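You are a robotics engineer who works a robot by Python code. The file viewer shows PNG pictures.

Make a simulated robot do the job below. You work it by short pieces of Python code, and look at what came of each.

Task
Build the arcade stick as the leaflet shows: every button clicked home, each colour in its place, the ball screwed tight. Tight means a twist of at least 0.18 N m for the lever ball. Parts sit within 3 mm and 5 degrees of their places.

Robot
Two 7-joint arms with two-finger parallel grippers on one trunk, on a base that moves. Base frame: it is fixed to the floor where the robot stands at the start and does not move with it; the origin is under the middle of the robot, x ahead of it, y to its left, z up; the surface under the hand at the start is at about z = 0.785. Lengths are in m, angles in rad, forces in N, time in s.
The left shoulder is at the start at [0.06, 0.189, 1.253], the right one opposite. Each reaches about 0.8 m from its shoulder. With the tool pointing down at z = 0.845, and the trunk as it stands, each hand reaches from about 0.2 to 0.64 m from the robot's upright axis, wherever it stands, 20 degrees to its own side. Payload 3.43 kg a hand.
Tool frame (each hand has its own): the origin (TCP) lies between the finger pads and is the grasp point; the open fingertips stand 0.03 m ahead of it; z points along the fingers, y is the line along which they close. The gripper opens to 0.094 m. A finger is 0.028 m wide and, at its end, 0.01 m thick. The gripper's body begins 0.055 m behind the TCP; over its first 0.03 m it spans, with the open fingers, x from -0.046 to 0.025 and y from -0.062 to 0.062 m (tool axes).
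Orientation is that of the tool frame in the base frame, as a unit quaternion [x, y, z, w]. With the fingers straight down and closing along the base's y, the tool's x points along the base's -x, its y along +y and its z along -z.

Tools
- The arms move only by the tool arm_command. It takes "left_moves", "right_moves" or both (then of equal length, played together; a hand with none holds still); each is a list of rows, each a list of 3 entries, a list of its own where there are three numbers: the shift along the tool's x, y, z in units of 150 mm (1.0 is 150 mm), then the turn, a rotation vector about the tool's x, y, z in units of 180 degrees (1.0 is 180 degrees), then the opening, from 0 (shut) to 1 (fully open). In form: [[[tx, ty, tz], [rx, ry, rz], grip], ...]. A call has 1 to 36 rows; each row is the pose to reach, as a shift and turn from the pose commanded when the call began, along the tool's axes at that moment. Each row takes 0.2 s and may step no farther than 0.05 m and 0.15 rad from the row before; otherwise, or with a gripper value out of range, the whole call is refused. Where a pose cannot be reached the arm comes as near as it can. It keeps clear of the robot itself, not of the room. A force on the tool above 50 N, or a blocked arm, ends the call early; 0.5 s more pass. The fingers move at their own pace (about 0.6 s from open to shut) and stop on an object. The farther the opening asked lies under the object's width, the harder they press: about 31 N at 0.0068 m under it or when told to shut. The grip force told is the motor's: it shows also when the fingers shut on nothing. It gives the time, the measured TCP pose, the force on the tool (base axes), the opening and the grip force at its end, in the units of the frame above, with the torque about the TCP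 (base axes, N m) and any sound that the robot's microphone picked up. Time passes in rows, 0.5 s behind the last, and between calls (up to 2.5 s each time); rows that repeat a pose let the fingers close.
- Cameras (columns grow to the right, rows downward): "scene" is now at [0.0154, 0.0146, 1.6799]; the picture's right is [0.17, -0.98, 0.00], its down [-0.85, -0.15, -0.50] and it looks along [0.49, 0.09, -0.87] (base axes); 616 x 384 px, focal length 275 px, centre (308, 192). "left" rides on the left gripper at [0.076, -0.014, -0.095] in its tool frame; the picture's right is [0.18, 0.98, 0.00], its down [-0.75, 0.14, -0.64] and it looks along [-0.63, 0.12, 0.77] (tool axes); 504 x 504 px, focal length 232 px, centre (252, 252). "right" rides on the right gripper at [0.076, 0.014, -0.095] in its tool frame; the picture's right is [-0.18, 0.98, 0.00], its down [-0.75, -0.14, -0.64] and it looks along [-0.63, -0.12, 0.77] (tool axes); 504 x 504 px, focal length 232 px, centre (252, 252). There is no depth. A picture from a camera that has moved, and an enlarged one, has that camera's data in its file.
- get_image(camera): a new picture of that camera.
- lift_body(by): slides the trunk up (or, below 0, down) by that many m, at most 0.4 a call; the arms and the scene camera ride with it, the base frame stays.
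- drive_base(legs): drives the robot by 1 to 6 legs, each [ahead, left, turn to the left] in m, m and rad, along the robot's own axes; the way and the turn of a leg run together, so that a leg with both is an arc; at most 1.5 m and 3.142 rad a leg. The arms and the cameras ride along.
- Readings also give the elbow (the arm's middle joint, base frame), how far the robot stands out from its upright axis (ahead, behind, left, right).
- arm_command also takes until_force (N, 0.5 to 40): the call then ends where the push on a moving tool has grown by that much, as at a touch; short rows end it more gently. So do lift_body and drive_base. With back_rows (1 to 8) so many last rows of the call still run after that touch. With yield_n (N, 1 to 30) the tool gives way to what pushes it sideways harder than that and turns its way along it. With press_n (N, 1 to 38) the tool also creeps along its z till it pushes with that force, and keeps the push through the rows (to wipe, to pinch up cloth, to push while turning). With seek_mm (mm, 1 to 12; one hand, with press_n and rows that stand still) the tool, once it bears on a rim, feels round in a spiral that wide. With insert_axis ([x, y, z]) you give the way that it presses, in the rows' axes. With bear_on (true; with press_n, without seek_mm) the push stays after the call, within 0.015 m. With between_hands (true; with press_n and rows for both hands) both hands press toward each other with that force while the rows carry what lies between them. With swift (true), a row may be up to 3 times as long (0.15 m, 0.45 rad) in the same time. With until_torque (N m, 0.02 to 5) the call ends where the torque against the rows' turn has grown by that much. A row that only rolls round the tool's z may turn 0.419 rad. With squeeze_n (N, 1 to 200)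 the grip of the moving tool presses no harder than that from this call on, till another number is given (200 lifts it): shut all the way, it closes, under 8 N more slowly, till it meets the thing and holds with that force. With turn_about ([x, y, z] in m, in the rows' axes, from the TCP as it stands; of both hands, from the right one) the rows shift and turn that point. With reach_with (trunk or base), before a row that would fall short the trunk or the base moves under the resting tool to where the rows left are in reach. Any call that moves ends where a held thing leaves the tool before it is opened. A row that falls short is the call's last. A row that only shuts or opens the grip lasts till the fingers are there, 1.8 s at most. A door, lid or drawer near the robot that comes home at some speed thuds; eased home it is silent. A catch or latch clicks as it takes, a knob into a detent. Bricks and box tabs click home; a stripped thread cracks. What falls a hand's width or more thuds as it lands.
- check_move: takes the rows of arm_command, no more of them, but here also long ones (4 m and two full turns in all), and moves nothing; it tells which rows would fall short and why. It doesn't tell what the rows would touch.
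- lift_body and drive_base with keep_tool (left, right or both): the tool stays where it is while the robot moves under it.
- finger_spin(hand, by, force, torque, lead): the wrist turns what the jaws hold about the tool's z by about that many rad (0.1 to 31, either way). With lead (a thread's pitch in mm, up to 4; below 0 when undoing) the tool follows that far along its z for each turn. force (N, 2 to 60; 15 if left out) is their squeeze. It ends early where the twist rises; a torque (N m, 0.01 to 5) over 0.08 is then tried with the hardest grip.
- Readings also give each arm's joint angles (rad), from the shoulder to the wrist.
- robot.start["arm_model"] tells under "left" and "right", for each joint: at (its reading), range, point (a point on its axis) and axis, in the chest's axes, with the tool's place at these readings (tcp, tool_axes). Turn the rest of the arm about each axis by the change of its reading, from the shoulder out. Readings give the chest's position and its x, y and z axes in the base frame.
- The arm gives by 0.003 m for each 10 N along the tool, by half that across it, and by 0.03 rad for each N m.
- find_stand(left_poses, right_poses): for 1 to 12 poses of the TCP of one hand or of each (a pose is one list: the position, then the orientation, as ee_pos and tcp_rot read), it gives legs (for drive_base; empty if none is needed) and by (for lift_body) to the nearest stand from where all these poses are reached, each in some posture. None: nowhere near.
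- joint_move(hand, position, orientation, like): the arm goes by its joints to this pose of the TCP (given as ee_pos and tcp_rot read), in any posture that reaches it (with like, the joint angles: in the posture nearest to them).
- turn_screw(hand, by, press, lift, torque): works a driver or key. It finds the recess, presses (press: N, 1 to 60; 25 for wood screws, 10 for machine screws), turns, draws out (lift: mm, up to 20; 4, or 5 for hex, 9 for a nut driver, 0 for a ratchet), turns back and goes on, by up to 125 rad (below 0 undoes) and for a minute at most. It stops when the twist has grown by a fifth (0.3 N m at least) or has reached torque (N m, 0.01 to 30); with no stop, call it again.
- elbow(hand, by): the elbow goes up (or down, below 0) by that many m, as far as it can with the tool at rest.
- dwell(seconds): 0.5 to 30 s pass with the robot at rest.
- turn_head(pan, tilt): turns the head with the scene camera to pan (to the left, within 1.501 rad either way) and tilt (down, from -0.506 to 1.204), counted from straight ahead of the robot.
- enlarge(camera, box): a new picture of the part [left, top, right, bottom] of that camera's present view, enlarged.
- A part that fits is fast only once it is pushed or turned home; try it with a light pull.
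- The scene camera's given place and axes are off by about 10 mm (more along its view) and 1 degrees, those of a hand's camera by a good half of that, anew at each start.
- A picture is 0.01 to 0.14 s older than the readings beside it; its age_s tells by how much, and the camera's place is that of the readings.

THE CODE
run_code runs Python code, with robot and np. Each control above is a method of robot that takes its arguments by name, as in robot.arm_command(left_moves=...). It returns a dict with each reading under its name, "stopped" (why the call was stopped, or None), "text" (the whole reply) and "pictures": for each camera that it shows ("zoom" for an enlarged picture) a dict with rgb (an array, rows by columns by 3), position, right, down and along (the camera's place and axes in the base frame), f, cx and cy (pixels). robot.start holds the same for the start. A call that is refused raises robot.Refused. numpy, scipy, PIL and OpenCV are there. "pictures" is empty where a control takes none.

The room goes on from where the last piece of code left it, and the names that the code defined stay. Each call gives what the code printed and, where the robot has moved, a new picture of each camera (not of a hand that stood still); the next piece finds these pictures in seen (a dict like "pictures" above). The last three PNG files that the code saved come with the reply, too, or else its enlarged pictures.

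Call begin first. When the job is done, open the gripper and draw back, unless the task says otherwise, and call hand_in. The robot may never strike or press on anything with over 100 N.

Request:
begin()

```text
The code runs in /workdir/runs/start0.
time: 0.0
left_ee_pos: [0.4275, 0.4053, 1.0726]
left_tcp_rot: [-0.001, 1.0, -0.001, -0.001]
left_ft_force: [-0.2, -0.5, 0.4]
left_wrist_torque: [-0.01, 0.01, 0.0]
left_width: 0.0941
left_grip_force: 0.1
left_joint angles: [0.531, 0.569, 0.291, 1.606, 0.0, 0.675, -0.531]
left_elbow: [0.2567, 0.3039, 1.4656]
right_ee_pos: [0.3477, -0.0369, 1.1306]
right_tcp_rot: [0.0, 1.0, 0.0, -0.001]
right_ft_force: [0.1, 0.7, -0.7]
right_wrist_torque: [0.0, 0.0, -0.01]
right_width: 0.0939
right_grip_force: 0.0
right_joint angles: [-0.487, 0.304, 0.105, 2.131, 0.0, 0.6, 0.485]
right_elbow: [0.1871, -0.1227, 1.5352]
trunk travel left (down, up): [-0.825, 0.165]
robot x, y, heading: [-0.0004, -0.0028, 0.0]
stands out: [0.482, 0.23, 0.467, 0.276]
chest position: [0.0021, 0.001, 1.2565]
chest axes: [[1.0, 0.0, -0.0014], [0.0, 1.0, -0.0011], [0.0014, 0.0011, 1.0]]
head pan, tilt: [0.175, 1.049]
at 0 s; pictures: scene, right, left
```

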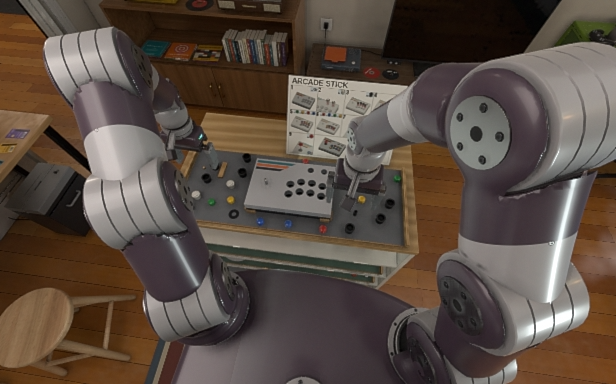

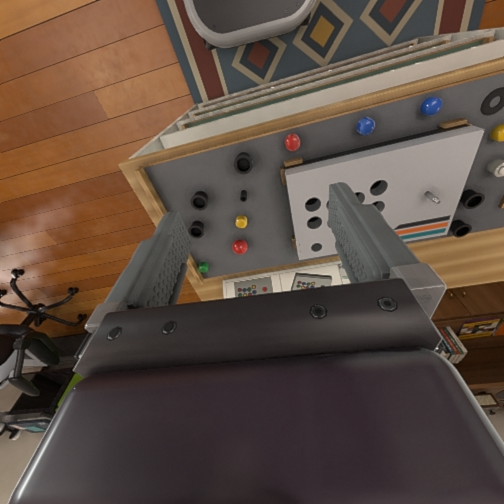

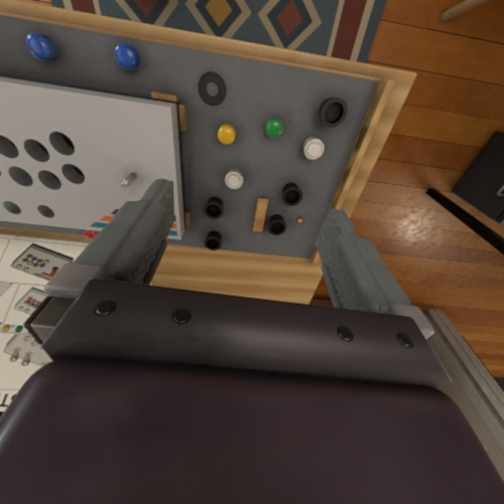

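```python
r=robot.enlarge(camera="scene", box=[280,65,410,165])
print(r['text'])
from PIL import Image
Image.fromarray(r['pictures']['zoom']['rgb']).save('a.png')
r=robot.enlarge(camera="scene", box=[170,130,300,240])
Image.fromarray(r['pictures']['zoom']['rgb']).save('b.png')
r=robot.enlarge(camera="scene", box=[290,140,420,250])
Image.fromarray(r['pictures']['zoom']['rgb']).save('c.png')
print(robot.start.keys())
print(robot.start['arm_model'])
```

```text
3.84 times; it has an f, cx and cy of its own
dict_keys(['stopped', 'text', 'time', 'left_ee_pos', 'left_tcp_rot', 'left_ft_force', 'left_wrist_torque', 'left_width', 'left_grip_force', 'left_joint angles', 'left_elbow', 'right_ee_pos', 'right_tcp_rot', 'right_ft_force', 'right_wrist_torque', 'right_width', 'right_grip_force', 'right_joint angles', 'right_elbow', 'trunk travel left (down, up)', 'robot x, y, heading', 'stands out', 'chest position', 'chest axes', 'head pan, tilt', 'pictures', 'arm_model'])
{'left': {'at': [0.53075, 0.5688, 0.29077, 1.6057, 0.00017, 0.67597, -0.53093], 'range': [[-2.25147, 2.25147], [-0.31416, 2.70526], [-0.45379, 1.65806], [0.03491, 2.56563], [-2.86234, 2.86234], [-2.00713, 0.95993], [-3.00197, 3.00197]], 'point': [[0.0583, 0.1876, -0.1033], [0.0582, 0.1875, -0.0033], [0.1318, 0.2306, 0.1306], [0.2549, 0.3029, 0.2082], [0.325, 0.3441, 0.1625], [0.4245, 0.4025, 0.0193], [0.4246, 0.4026, -0.0507]], 'axis': [[-0.0014, -0.0011, 1.0], [-0.5062, 0.8624, 0.0002], [-0.5062, 0.8624, 0.0002], [-0.5062, 0.8624, 0.0002], [-0.5409, -0.3177, 0.7788], [-0.5064, 0.8623, 0.0001], [-0.0018, -0.0011, 1.0]], 'slides': [False, False, False, False, False, False, False], 'tcp': [0.4249, 0.4027, -0.1857], 'tool_axes': [[-1.0, 0.0001, -0.0018], [0.0, 1.0, 0.0011], [0.0018, 0.0011, -1.0]]}, 'right': {'at': [-0.48607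, 0.30369, 0.10524, 2.1314, -0.00017, 0.60092, 0.48607], 'range': [[-2.25147, 2.25147], [-0.31416, 2.70526], [-0.45379, 1.65806], [0.03491, 2.56563], [-2.86234, 2.86234], [-2.00713, 0.95993], [-3.00197, 3.00197]], 'point': [[0.0583, -0.1901, -0.1037], [0.0582, -0.1902, -0.0037], [0.1, -0.1682, 0.1479], [0.1837, -0.1239, 0.2799], [0.2524, -0.0876, 0.2283], [0.3446, -0.0389, 0.0768], [0.3447, -0.0388, 0.0068]], 'axis': [[0.0014, 0.0011, -1.0], [-0.4672, 0.8842, 0.0003], [-0.4672, 0.8842, 0.0003], [-0.4672, 0.8842, 0.0003], [0.5013, 0.2652, -0.8236], [-0.4673, 0.8841, 0.0002], [0.0018, 0.0012, -1.0]], 'slides': [False, False, False, False, False, False, False], 'tcp': [0.345, -0.0386, -0.1282], 'tool_axes': [[-1.0, -0.0002, -0.0018], [-0.0002, 1.0, 0.0012], [0.0018, 0.0012, -1.0]]}}
at 0 s; pictures: a.png, b.png, c.png
```

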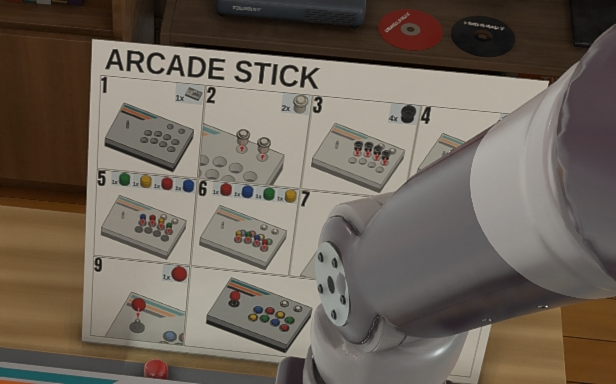

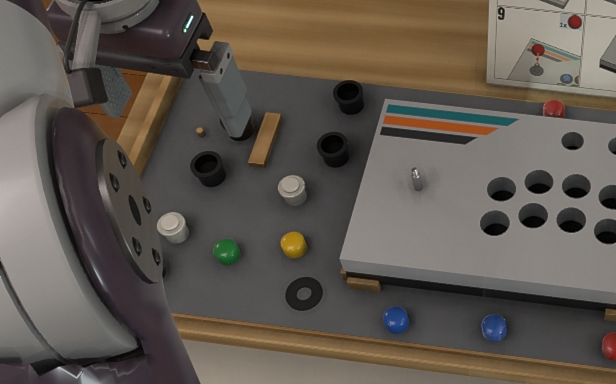

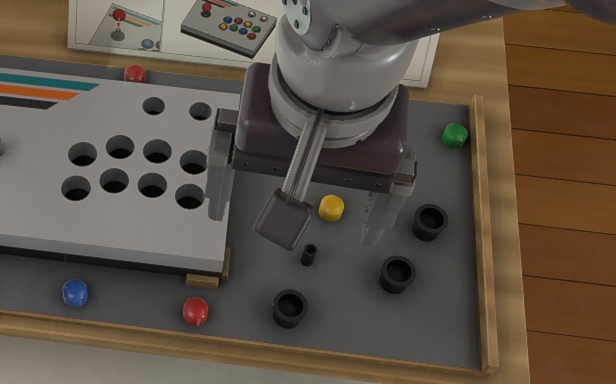

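```python
from scipy.spatial.transform import Rotation as Rot, Slerp
from PIL import Image
import cv2
S=dict(robot.start)
def upd(r):
    global S
    for k,v in r.items():
        if k not in('pictures',): S[k]=v
    return r
def pos(h): return np.array(S[h+'_ee_pos'],float)
def rot(h): return Rot.from_quat(S[h+'_tcp_rot'])
CMD={h:[pos(h),rot(h)] for h in('left','right')}
GR={'left':1.0,'right':1.0}
DOWN=Rot.from_quat([0,1,0,0])
def Rz(deg): return Rot.from_euler('z',deg,degrees=True)
def mkrows(h,wps,step=0.04,astep=0.13,base=None):
    # wps: list of (p,R,grip); rows relative to measured/commanded pose
    p0,R0=base if base is not None else CMD[h]
    rows=[];pp,Rp=p0,R0
    for (p,R,g) in wps:
        p=np.array(p,float)
        d=np.linalg.norm(p-pp);a=(Rp.inv()*R).magnitude()
        n=max(1,int(np.ceil(max(d/step,a/astep)-1e-9)))
        rv=(Rp.inv()*R).as_rotvec()
        for i in range(1,n+1):
            pi=pp+(p-pp)*i/n; Ri=Rp*Rot.from_rotvec(rv*i/n)
            rows.append([list(map(float,R0.inv().apply(pi-p0)/0.15)),list(map(float,(R0.inv()*Ri).as_rotvec()/np.pi)),float(g)])
        pp,Rp=p,R
    return rows
def brief(r,h):
    print('t=%.1f'%r['time'],h,'pos',np.round(r[h+'_ee_pos'],4),'rot',np.round(r[h+'_tcp_rot'],3),'F',r[h+'_ft_force'],'T',r[h+'_wrist_torque'],'w',r[h+'_width'],'gf',r[h+'_grip_force'],'stopped',r['stopped'])
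p=pos('right')
rows=mkrows('right',[([0.30,-0.36,1.13],DOWN,1.0)])
print(robot.check_move(right_moves=rows)['text'])
r=upd(robot.arm_command(right_moves=rows));print(r['text'])
r=robot.enlarge(camera="scene", box=[280,65,410,165])
Image.fromarray(r['pictures']['zoom']['rgb']).save('a.png')
```

```text
every row is in reach
time: 2.9
left_ee_pos: [0.4281, 0.4041, 1.0746]
left_tcp_rot: [-0.001, 1.0, -0.001, -0.001]
left_ft_force: [-0.7, -1.1, 0.2]
left_wrist_torque: [-0.01, 0.0, -0.03]
left_width: 0.0941
left_grip_force: 0.0
left_joint angles: [0.531, 0.571, 0.29, 1.604, 0.0, 0.679, -0.532]
left_elbow: [0.2564, 0.3036, 1.4624]
right_ee_pos: [0.2992, -0.3608, 1.1305]
right_tcp_rot: [0.0, 1.0, 0.001, -0.001]
right_ft_force: [-0.4, 0.2, 0.1]
right_wrist_torque: [-0.02, 0.04, 0.02]
right_width: 0.0939
right_grip_force: 0.1
right_joint angles: [0.627, 0.208, 0.168, 2.217, -0.002, 0.55, -0.625]
right_elbow: [0.1622, -0.2609, 1.5412]
right joints allow a turn about the tool's z of: [3.665, -2.269]
trunk travel left (down, up): [-0.825, 0.165]
robot x, y, heading: [-0.0004, -0.0028, 0.0]
stands out: [0.483, 0.23, 0.466, 0.423]
chest position: [0.0009, -0.0003, 1.257]
chest axes: [[1.0, -0.0001, -0.0013], [0.0001, 1.0, -0.0001], [0.0013, 0.0001, 1.0]]
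head pan, tilt: [0.175, 1.049]
at 3 s; pictures: scene, right, a.png
```

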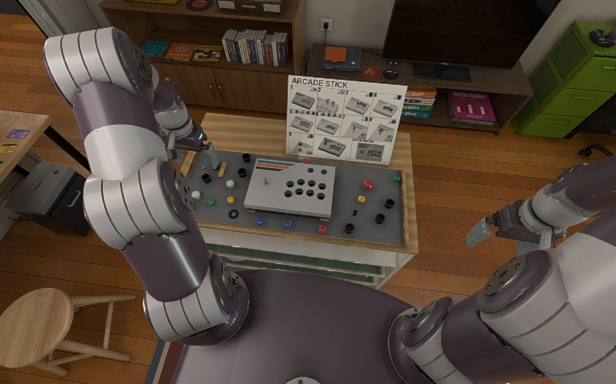

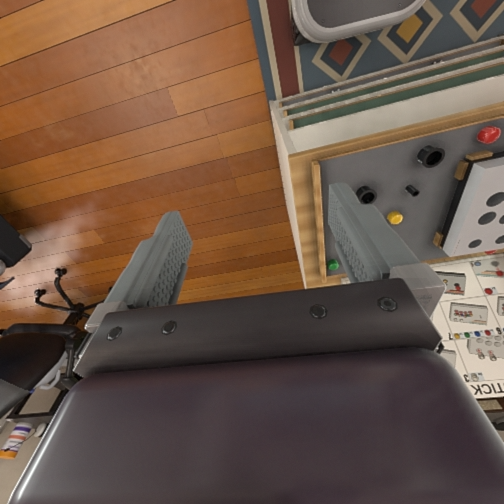

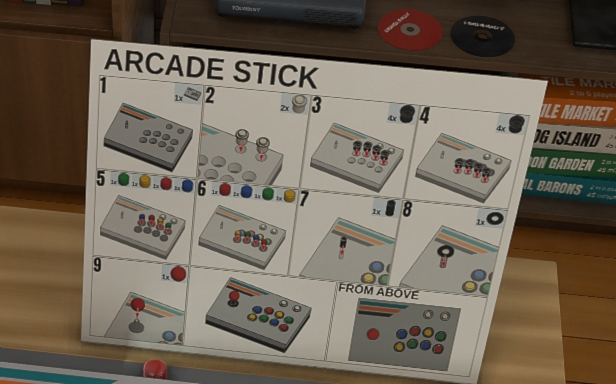

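```python
CMD['right']=[np.array([0.30,-0.36,1.13]),DOWN]
def zoom(cam,box,name=None,scale=1):
    r=robot.enlarge(camera=cam, box=[float(b) for b in box])
    z=r['pictures']['zoom']
    if name:
        im=Image.fromarray(z['rgb'])
        if scale!=1: im=im.resize((int(im.width*scale),int(im.height*scale)),Image.LANCZOS)
        im.save(name)
    return z
z=zoom('scene',[284,82,350,125],'a.png',2);print(z['rgb'].shape)
z=zoom('scene',[342,85,408,128],'b.png',2)
z=zoom('scene',[335,125,401,168],'c.png',2)
```

```text
(384, 616, 3)
at 3 s; pictures: a.png, b.png, c.png
```

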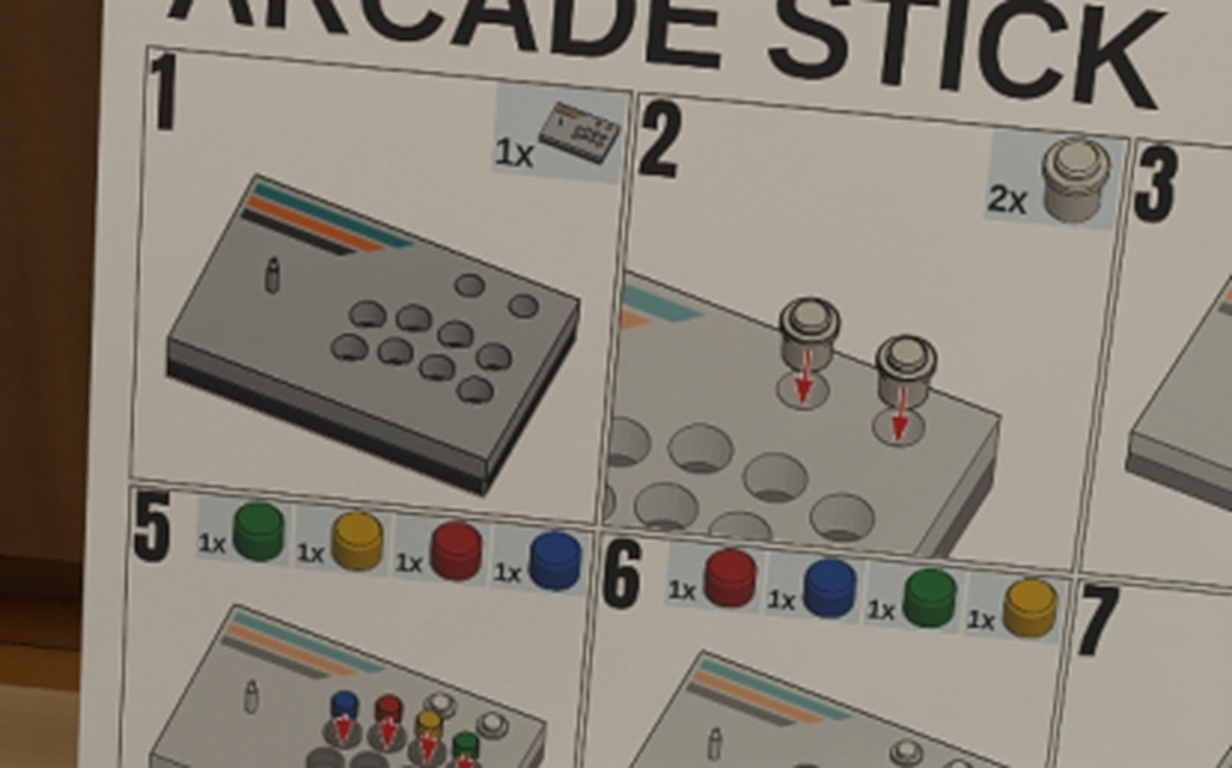

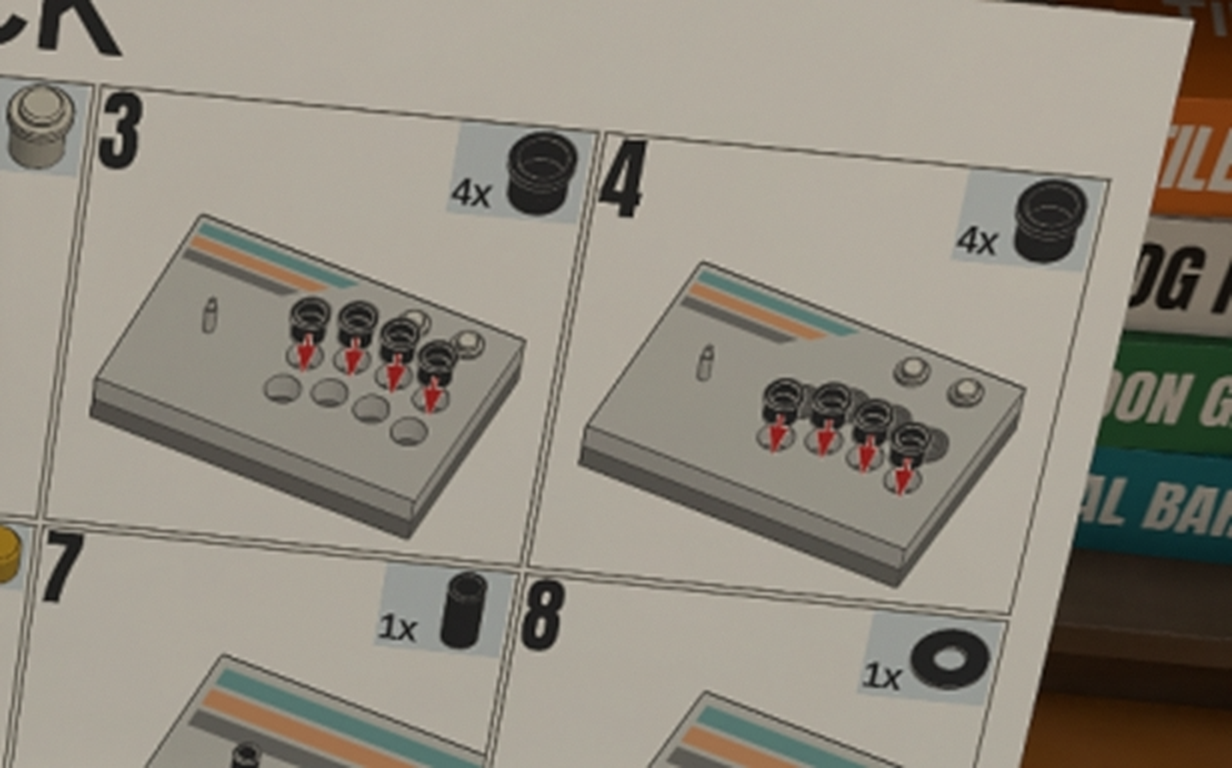

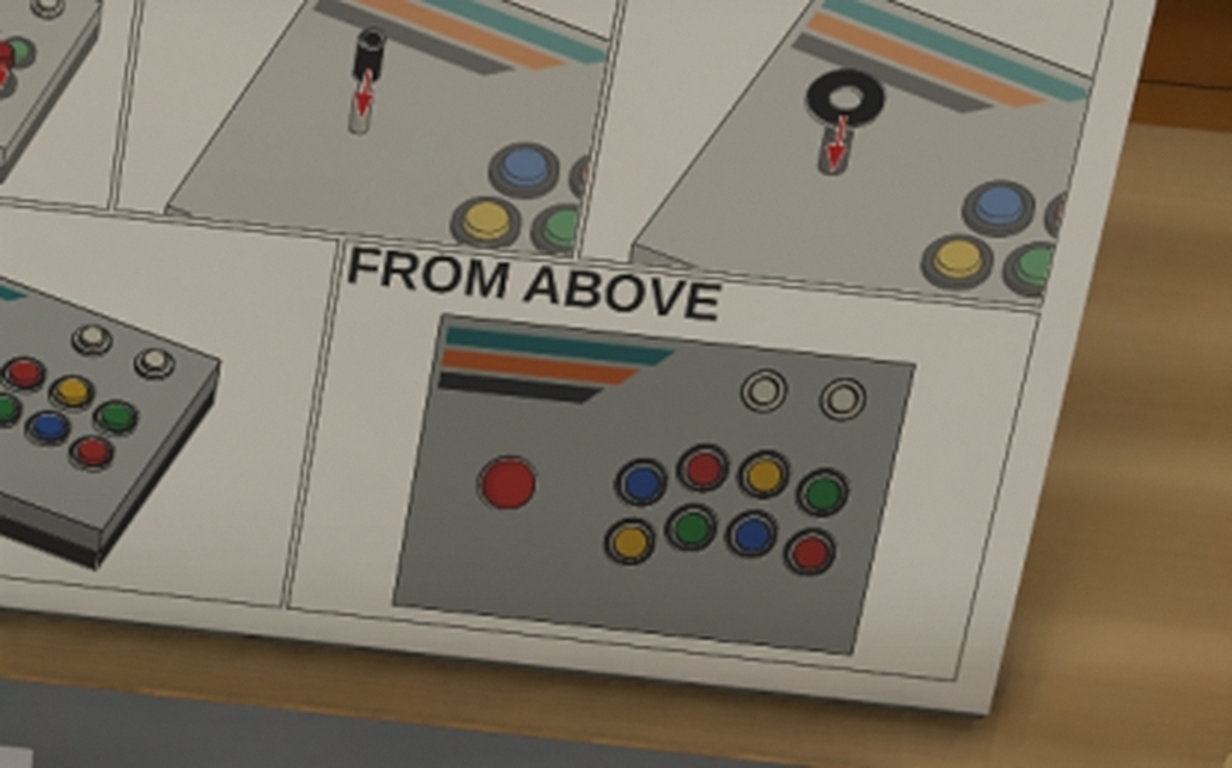

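```python
z=zoom('scene',[282,112,350,160],'a.png',2)
rows=mkrows('left',[([0.33,0.55,1.13],DOWN,1.0)])
print(robot.check_move(left_moves=rows)['text'])
r=upd(robot.arm_command(left_moves=rows));print(r['text'])
CMD['left']=[np.array([0.33,0.55,1.13]),DOWN]
z=zoom('scene',[170,140,300,235],'b.png',2)
z=zoom('scene',[290,150,420,250],'c.png',2)
```

```text
every row is in reach
time: 5.1
left_ee_pos: [0.3302, 0.5477, 1.1313]
left_tcp_rot: [0.0, 1.0, 0.001, 0.0]
left_ft_force: [1.5, 0.6, -0.1]
left_wrist_torque: [0.04, 0.0, -0.01]
left_width: 0.0941
left_grip_force: 0.0
left_joint angles: [0.927, 0.555, 0.206, 1.503, 0.0, 0.874, -0.927]
left_elbow: [0.1911, 0.3629, 1.481]
right_ee_pos: [0.2998, -0.3605, 1.1314]
right_tcp_rot: [0.0, 1.0, 0.0, -0.001]
right_ft_force: [0.3, -0.1, -0.1]
right_wrist_torque: [0.01, -0.01, -0.02]
right_width: 0.0939
right_grip_force: 0.1
right_joint angles: [0.625, 0.206, 0.166, 2.217, -0.003, 0.555, -0.623]
right_elbow: [0.1582, -0.2585, 1.5439]
left joints allow a turn about the tool's z of: [2.094, -3.84]
trunk travel left (down, up): [-0.825, 0.165]
robot x, y, heading: [-0.0004, -0.0028, 0.0]
stands out: [0.383, 0.23, 0.61, 0.423]
chest position: [0.002, 0.0004, 1.2564]
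chest axes: [[1.0, 0.0, -0.0009], [0.0, 1.0, -0.0006], [0.0009, 0.0006, 1.0]]
head pan, tilt: [0.175, 1.049]
at 5 s; pictures: scene, left, a.png, b.png, c.png
```

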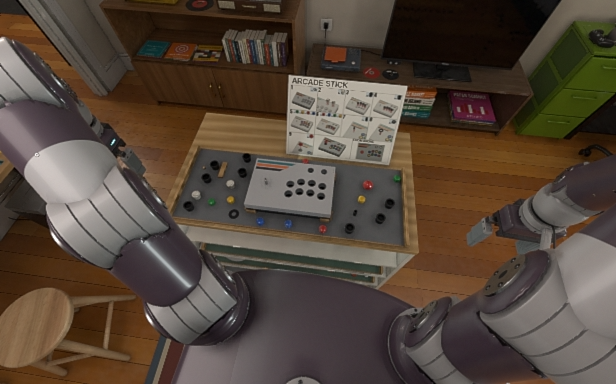

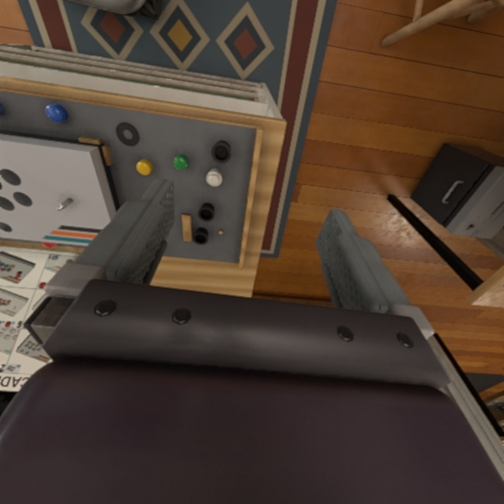

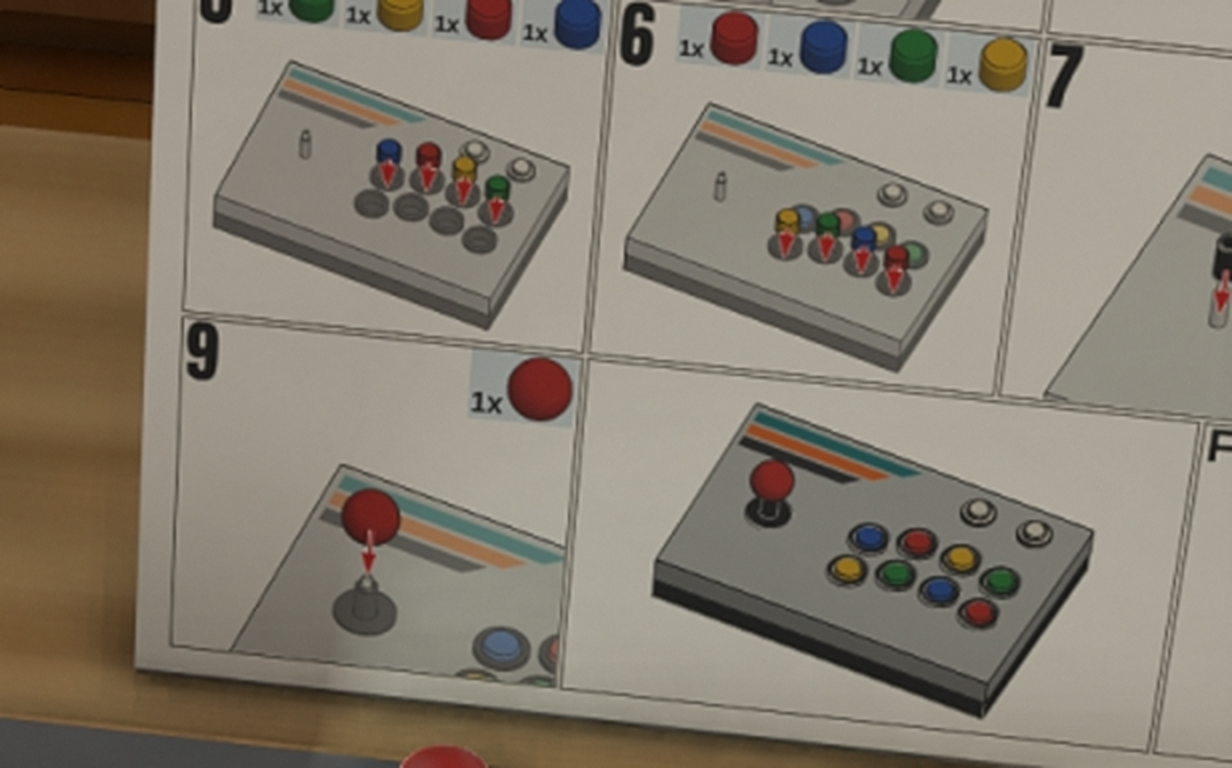

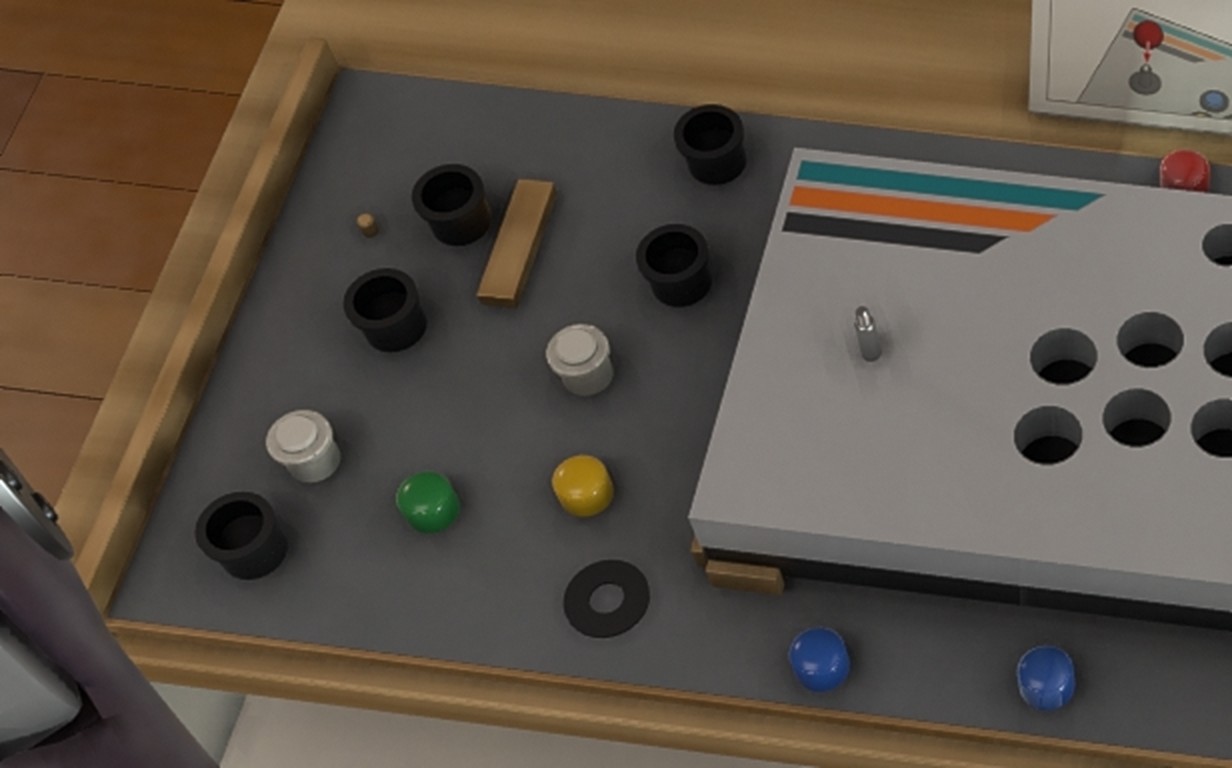

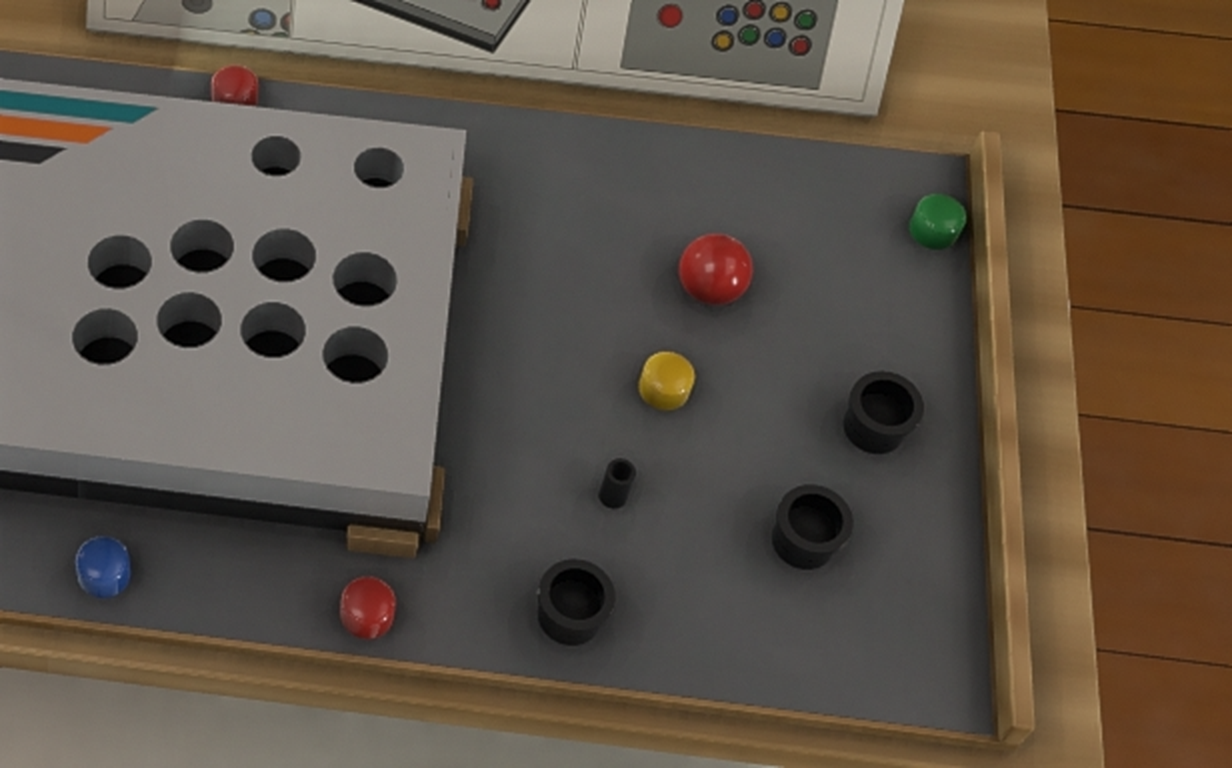

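```python
def ray(c,u,v):
    d=np.array(c['along'])+np.array(c['right'])*(u-c['cx'])/c['f']+np.array(c['down'])*(v-c['cy'])/c['f']
    return np.array(c['position'],float),d/np.linalg.norm(d)
def onz(c,u,v,z):
    o,d=ray(c,u,v);return o+d*(z-o[2])/d[2]
def proj(c,p):
    q=np.array(p)-np.array(c['position'])
    zc=q@np.array(c['along'])
    return np.stack([c['cx']+c['f']*(q@np.array(c['right']))/zc,c['cy']+c['f']*(q@np.array(c['down']))/zc],-1)
zb=zoom('scene',[170,140,300,235]); zc=zoom('scene',[290,150,420,250])
print({k:v for k,v in zb.items() if k!='rgb'})
B={'H1':(237,527,.81),'H2':(381,297,.81),'H3':(449,192,.81),'H4':(673,251,.81),'H5':(709,130,.81),'W1':(298,435,.815),'W2':(577,347,.815),'G1':(428,500,.797),'Y1':(582,484,.797),'wash':(606,598,.787),'B1':(820,658,.797),'B2':(1046,676,.797),'R2':(1185,170,.80),'shaft':(870,355,.83),'pFL':(691,518,.83),'pBL':(795,149,.83),'wood':(515,243,.79),'peg':(367,222,.79),'matFL':(107,620,.785),'matBL':(340,68,.785)}
C={'R1':(368,605,.797),'H6':(576,593,.81),'H7':(814,516,.81),'H8':(886,402,.81),'sleeve':(619,473,.81),'Y2':(666,378,.797),'ball':(716,269,.805),'G2':(937,220,.797),'pFR':(428,495,.83),'pBR':(467,130,.83),'w1':(275,156,.83),'w2':(378,167,.83),'b1':(120,262,.83),'b2':(202,246,.83),'b3':(284,255,.83),'b4':(365,279,.83),'f1':(105,336,.83),'f2':(189,320,.83),'f3':(273,329,.83),'f4':(355,354,.83),'leafBL':(88,30,.785),'leafBR':(878,115,.785),'matFR':(998,735,.785),'matBR':(968,155,.785)}
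RO={}
for D,c in((B,zb),(C,zc)):
    for k,(u,v,z) in D.items():
        RO[k]=onz(c,u/2,v/2,z);print(k,np.round(RO[k],3))
```

```text
{'position': array([0.0144, 0.0138, 1.6799]), 'right': array([ 1.730e-01, -9.849e-01,  4.000e-04]), 'down': array([-0.8541, -0.1502, -0.4979]), 'along': array([ 0.4905,  0.0858, -0.8672]), 'f': 1110.7, 'cx': 603.1, 'cy': 210.2, 'age_s': 0.051}
H1 [0.379 0.51  0.81 ]
H2 [0.505 0.49  0.81 ]
H3 [0.568 0.48  0.81 ]
H4 [0.554 0.364 0.81 ]
H5 [0.625 0.367 0.81 ]
W1 [0.426 0.498 0.815]
W2 [0.492 0.39  0.815]
G1 [0.413 0.438 0.797]
Y1 [0.432 0.373 0.797]
wash [0.384 0.348 0.787]
B1 [0.368 0.245 0.797]
B2 [0.377 0.147 0.797]
R2 [0.649 0.135 0.8  ]
shaft [0.502 0.252 0.83 ]
pFL [0.409 0.308 0.83 ]
pBL [0.608 0.316 0.83 ]
wood [0.557 0.449 0.79 ]
peg [0.557 0.523 0.79 ]
matFL [0.336 0.563 0.785]
matBL [0.648 0.574 0.785]
R1 [0.379 0.026 0.797]
H6 [ 0.395 -0.064  0.81 ]
H7 [ 0.451 -0.166  0.81 ]
H8 [ 0.515 -0.197  0.81 ]
sleeve [ 0.457 -0.078  0.81 ]
Y2 [ 0.518 -0.097  0.797]
ball [ 0.578 -0.115  0.805]
G2 [ 0.63  -0.222  0.797]
pFR [0.422 0.007 0.83 ]
pBR [0.62  0.014 0.83 ]
w1 [0.589 0.104 0.83 ]
w2 [0.591 0.054 0.83 ]
b1 [0.517 0.166 0.83 ]
b2 [0.532 0.13  0.83 ]
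b3 [0.534 0.091 0.83 ]
b4 [0.527 0.051 0.83 ]
f1 [0.476 0.165 0.83 ]
f2 [0.491 0.128 0.83 ]
f3 [0.493 0.089 0.83 ]
f4 [0.487 0.05  0.83 ]
leafBL [0.682 0.221 0.785]
leafBR [ 0.699 -0.194  0.785]
matFR [ 0.371 -0.256  0.785]
matBR [ 0.681 -0.24   0.785]
at 5 s; pictures: 018_zoom.png, 019_zoom.png
```

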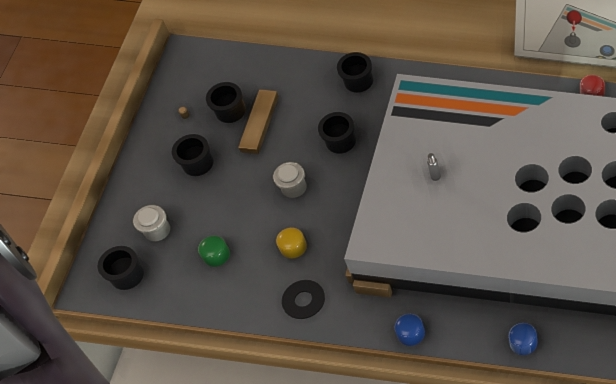

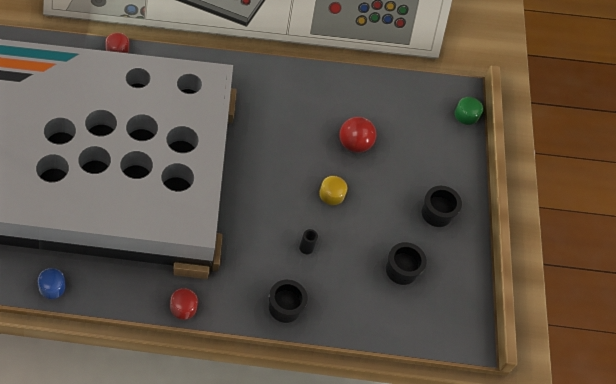

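```python
q=[0,1,0,0]
def P(k,z): return [float(RO[k][0]),float(RO[k][1]),z]+q
print(robot.find_stand(left_poses=[P(k,0.825) for k in('H1','H3','H5','R2','B2')]+[P(k,0.86) for k in('w2','f4','f1')]+[P(k,0.96) for k in('w2','H5','H3','R2')], right_poses=[P(k,0.825) for k in('G2','H8','R1','H6')]+[P(k,0.87) for k in('w1','f1','shaft')]+[P(k,0.96) for k in('G2','shaft')])['text'])
print(robot.find_stand(left_poses=[P(k,0.825) for k in('H1','H3','H5','R2','B2')]+[P(k,0.86) for k in('w2','f4','f1')]+[P(k,0.96) for k in('w2','H5','H3','R2')])['text'])
print(robot.find_stand(right_poses=[P(k,0.825) for k in('G2','H8','R1','H6')]+[P(k,0.87) for k in('w1','f1','shaft')]+[P(k,0.96) for k in('G2','shaft')])['text'])
```

```text
legs: [[0.075, 0.075, 0.0]]
by: -0.1
legs: [[0.0, 0.15, 0.0], [0.0, 0.0, -1.047]]
by: -0.1
legs: [[0.0, 0.0, 1.047]]
by: -0.1
at 5 s; pictures: scene
```

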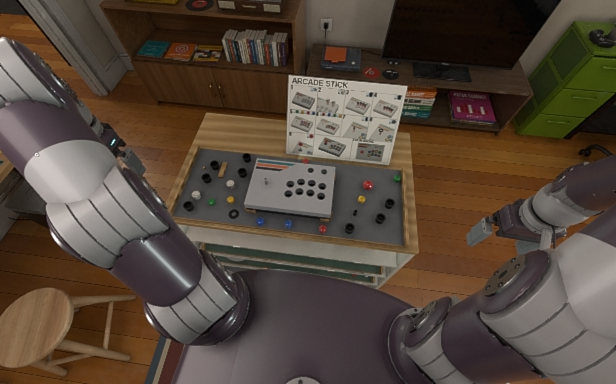

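```python
def go(h,p,R=None,g=None,step=0.045,astep=0.14,via=None,hold=0,quiet=False,**kw):
    R=CMD[h][1] if R is None else R
    g=GR[h] if g is None else g
    wps=[(v,R,g) if not isinstance(v,tuple) else (v[0],v[1],g) for v in (via or [])]+[(p,R,g)]
    rows=mkrows(h,wps,step,astep)
    rows+= [rows[-1]]*hold
    assert len(rows)<=36,len(rows)
    r=upd(getattr(robot,'arm_command')(**{h+'_moves':rows},**kw))
    GR[h]=g
    if r['stopped'] or 'press_n' in kw or 'until_force' in kw:
        CMD[h]=[pos(h),rot(h)]
    else: CMD[h]=[np.array(p,float),R]
    if not quiet: brief(r,h)
    extra=[l for l in r['text'].split('\n') if not any(l.startswith(s) for s in('time','left_','right_','trunk travel','robot x','stands out','chest','head pan','left joints allow','right joints allow'))]
    if extra: print('  >>',' | '.join(extra))
    return r
r=go('right',[0.27,-0.05,1.08],DOWN)
c=r['pictures']['right'];Image.fromarray(c['rgb']).resize((1008,1008),Image.LANCZOS).save('a.png')
cR0=c
r=upd(robot.turn_head(pan=0.175,tilt=1.2))
```

```text
t=7.2 right pos [ 0.272  -0.0505  1.0778] rot [ 0.     1.    -0.003 -0.001] F [-0.1, 0.0, 0.2] T [0.04, 0.04, 0.04] w 0.0939 gf 0.0 stopped None
Traceback (most recent call last):
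  File "code7", line 19, in <module>
    c=r['pictures']['right'];Image.fromarray(c['rgb']).resize((1008,1008),Image.LANCZOS).save('a.png')
      ~~~~~~~~~~~~~^^^^^^^^^
KeyError: 'right'
at 7 s; pictures: scene, right
```

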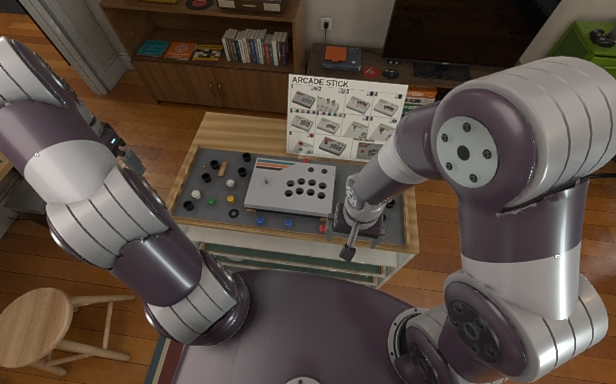

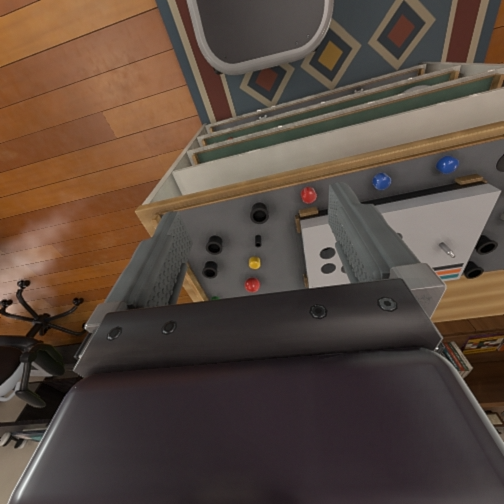

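```python
c=seen['right']
for n,(u,v) in {'basefront':(262,68),'basefront2':(230,73),'baseL':(331,20),'cabfoot':(300,98),'cabfootR':(204,125),'cabfootL':(430,63)}.items():
    print(n,[np.round(onz(c,u,v,z),3) for z in(0,0.15,0.3)])
for n,(u,v) in {'top edge':(300,168),'corner':(137,208)}.items(): print(n,np.round(onz(c,u,v,0.783),3))
print(S['stands out'])
r=go('right',[0.22,-0.12,1.08],DOWN*Rot.from_euler('y',20,degrees=True))
```

```text
basefront [array([ 0.23 , -0.007,  0.   ]), array([ 0.226, -0.011,  0.15 ]), array([ 0.222, -0.014,  0.3  ])]
basefront2 [array([ 0.222, -0.136,  0.   ]), array([ 0.219, -0.123,  0.15 ]), array([ 0.216, -0.11 ,  0.3  ])]
baseL [array([0.142, 0.257, 0.   ]), array([0.149, 0.22 , 0.15 ]), array([0.156, 0.182, 0.3  ])]
cabfoot [array([0.358, 0.136, 0.   ]), array([0.337, 0.114, 0.15 ]), array([0.317, 0.092, 0.3  ])]
cabfootR [array([ 0.382, -0.296,  0.   ]), array([ 0.358, -0.263,  0.15 ]), array([ 0.335, -0.23 ,  0.3  ])]
cabfootL [array([0.335, 0.642, 0.   ]), array([0.317, 0.555, 0.15 ]), array([0.299, 0.468, 0.3  ])]
top edge [0.349 0.016 0.783]
corner [ 0.37  -0.291  0.783]
[0.383, 0.23, 0.611, 0.278]
t=8.2 right pos [ 0.2201 -0.117   1.0788] rot [ 0.     0.985  0.002 -0.174] F [-0.9, -0.1, -0.8] T [0.0, -0.03, -0.02] w 0.0939 gf 0.0 stopped None
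at 8 s; pictures: scene, right
```

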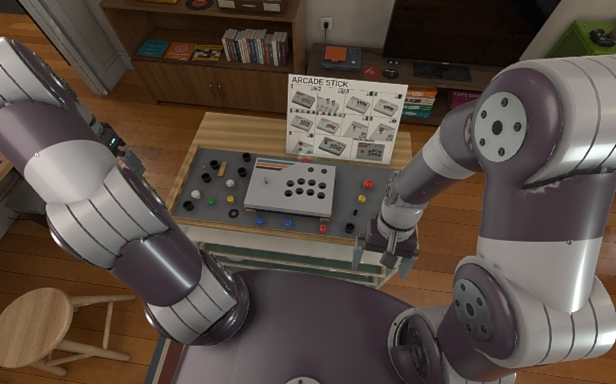

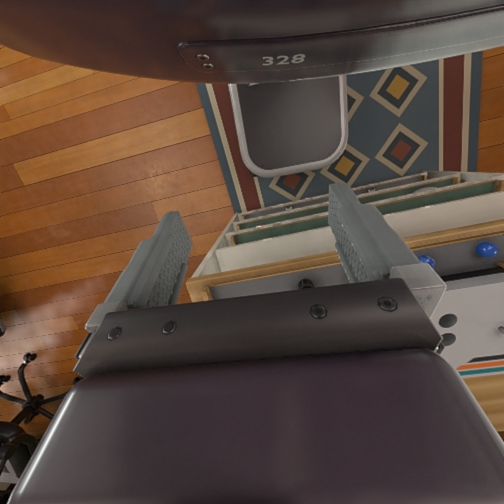

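```python
r=go('right',[0.30,-0.30,1.13],DOWN)
r=go('left',[0.33,0.45,1.13],DOWN)
r=upd(robot.drive_base(legs=[[0.0,0.06,0.0],[0.075,0.0,0.0]]));print(r['text'])
r=upd(robot.lift_body(by=-0.08));print(r['text'])
for h in CMD: CMD[h]=[pos(h),rot(h)]
```

```text
t=10.4 right pos [ 0.2992 -0.3002  1.1298] rot [ 0.002  1.    -0.003  0.   ] F [-0.4, -0.2, 0.2] T [-0.01, -0.02, 0.0] w 0.0939 gf 0.0 stopped None
t=11.6 left pos [0.33   0.4493 1.1288] rot [0.    1.    0.002 0.   ] F [1.0, -0.2, 0.9] T [0.0, 0.03, 0.01] w 0.0941 gf 0.0 stopped None
time: 13.8
left_ee_pos: [0.4059, 0.5081, 1.1267]
left_tcp_rot: [0.0, 1.0, 0.0, -0.001]
left_ft_force: [-0.3, -0.1, -0.2]
left_wrist_torque: [-0.01, -0.02, -0.02]
left_width: 0.0941
left_grip_force: 0.0
left_joint angles: [0.764, 0.311, 0.309, 1.806, -0.002, 0.716, -0.764]
left_elbow: [0.2546, 0.3641, 1.5077]
right_ee_pos: [0.3751, -0.2394, 1.1275]
right_tcp_rot: [0.001, 1.0, -0.002, 0.0]
right_ft_force: [0.1, -0.4, -0.1]
right_wrist_torque: [0.01, -0.02, 0.03]
right_width: 0.0939
right_grip_force: 0.0
right_joint angles: [0.438, 0.087, 0.241, 2.295, -0.002, 0.517, -0.435]
right_elbow: [0.2229, -0.1691, 1.5479]
trunk travel left (down, up): [-0.821, 0.169]
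robot x, y, heading: [0.0752, 0.0635, 0.006]
stands out: [0.386, 0.261, 0.51, 0.362]
chest position: [0.0778, 0.0603, 1.2527]
chest axes: [[1.0, 0.0011, -0.0015], [-0.0011, 1.0, -0.0006], [0.0015, 0.0006, 1.0]]
head pan, tilt: [0.175, 1.049]
time: 15.4
left_ee_pos: [0.4043, 0.5076, 1.0483]
left_tcp_rot: [0.0, 1.0, 0.001, 0.0]
left_ft_force: [0.3, 0.1, -0.6]
left_wrist_torque: [0.0, -0.01, 0.03]
left_width: 0.0941
left_grip_force: 0.1
left_joint angles: [0.763, 0.307, 0.314, 1.803, -0.002, 0.716, -0.763]
left_elbow: [0.2575, 0.3674, 1.4305]
right_ee_pos: [0.3728, -0.2401, 1.0497]
right_tcp_rot: [0.001, 1.0, -0.003, 0.0]
right_ft_force: [-0.1, 0.5, 0.1]
right_wrist_torque: [0.0, 0.0, -0.02]
right_width: 0.0939
right_grip_force: 0.1
right_joint angles: [0.436, 0.086, 0.237, 2.297, -0.002, 0.518, -0.431]
right_elbow: [0.2252, -0.1678, 1.4702]
trunk travel left (down, up): [-0.741, 0.249]
robot x, y, heading: [0.0749, 0.0635, 0.006]
stands out: [0.385, 0.261, 0.51, 0.361]
chest position: [0.0759, 0.0589, 1.1756]
chest axes: [[1.0, 0.0011, -0.0008], [-0.0011, 1.0, -0.0005], [0.0008, 0.0005, 1.0]]
head pan, tilt: [0.175, 1.049]
at 15 s; pictures: scene, right, left
```

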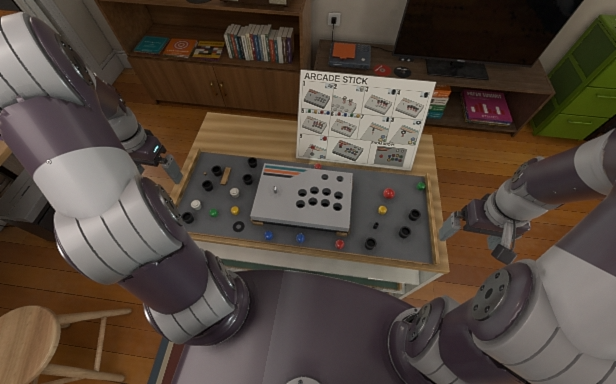

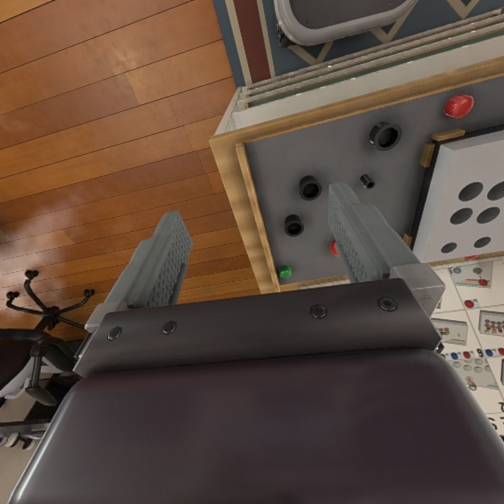

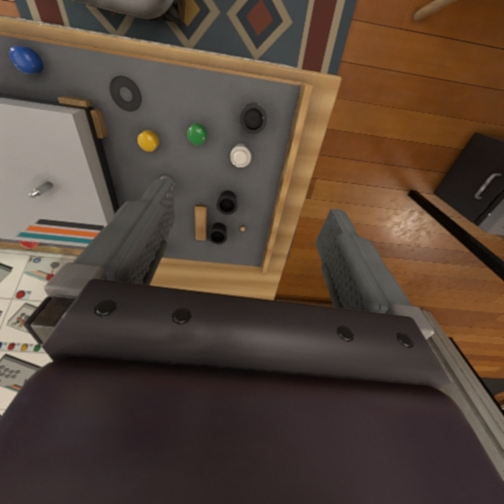

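```python
VIEWS=[]
def snap(h,box=None,name=None,scale=1,rot180=False):
    r=robot.get_image(camera=h) if box is None else robot.enlarge(camera=h,box=[float(b) for b in box])
    c=dict(r['pictures'][h if box is None else 'zoom'])
    c['h']=h;c['tp']=pos(h);c['tq']=np.array(S[h+'_tcp_rot']);c['w']=S[h+'_width']
    if name:
        im=Image.fromarray(c['rgb'])
        if scale!=1: im=im.resize((int(im.width*scale),int(im.height*scale)),Image.LANCZOS)
        im.save(name)
    return c
r=go('left',[0.50,0.12,0.95],DOWN,via=[[0.45,0.3,1.03]],hold=2)
c=snap('left',None,'a.png',2)
print({k:v for k,v in c.items() if k!='rgb'})
c=snap('left',[126,60,378,312],'b.png',2)
print({k:v for k,v in c.items() if k!='rgb'})
r=robot.get_image(camera='left');print(r.keys(),r['text'])
```

```text
t=18.8 left pos [0.5019 0.119  0.9483] rot [0.    1.    0.001 0.   ] F [1.1, -0.8, 0.3] T [-0.03, 0.01, 0.0] w 0.0941 gf 0.0 stopped None
{'position': array([0.424 , 0.105 , 1.0439]), 'right': array([-0.1843,  0.9829,  0.0034]), 'down': array([0.7539, 0.1392, 0.6421]), 'along': array([ 0.6306,  0.1209, -0.7666]), 'f': 231.6, 'cx': 252.0, 'cy': 252.0, 'age_s': 0.039, 'h': 'left', 'tp': array([0.5019, 0.119 , 0.9483]), 'tq': array([0.   , 1.   , 0.001, 0.   ]), 'w': 0.0941}
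{'position': array([0.424 , 0.105 , 1.0439]), 'right': array([-0.1843,  0.9829,  0.0034]), 'down': array([0.7539, 0.1392, 0.6421]), 'along': array([ 0.6306,  0.1209, -0.7666]), 'f': 463.2, 'cx': 252.0, 'cy': 384.0, 'age_s': 0.039, 'h': 'left', 'tp': array([0.5019, 0.119 , 0.9483]), 'tq': array([0.   , 1.   , 0.001, 0.   ]), 'w': 0.0941}
dict_keys(['stopped', 'text', 'taken', 'pictures']) taken
at 19 s; pictures: scene, right, left, a.png, b.png
```

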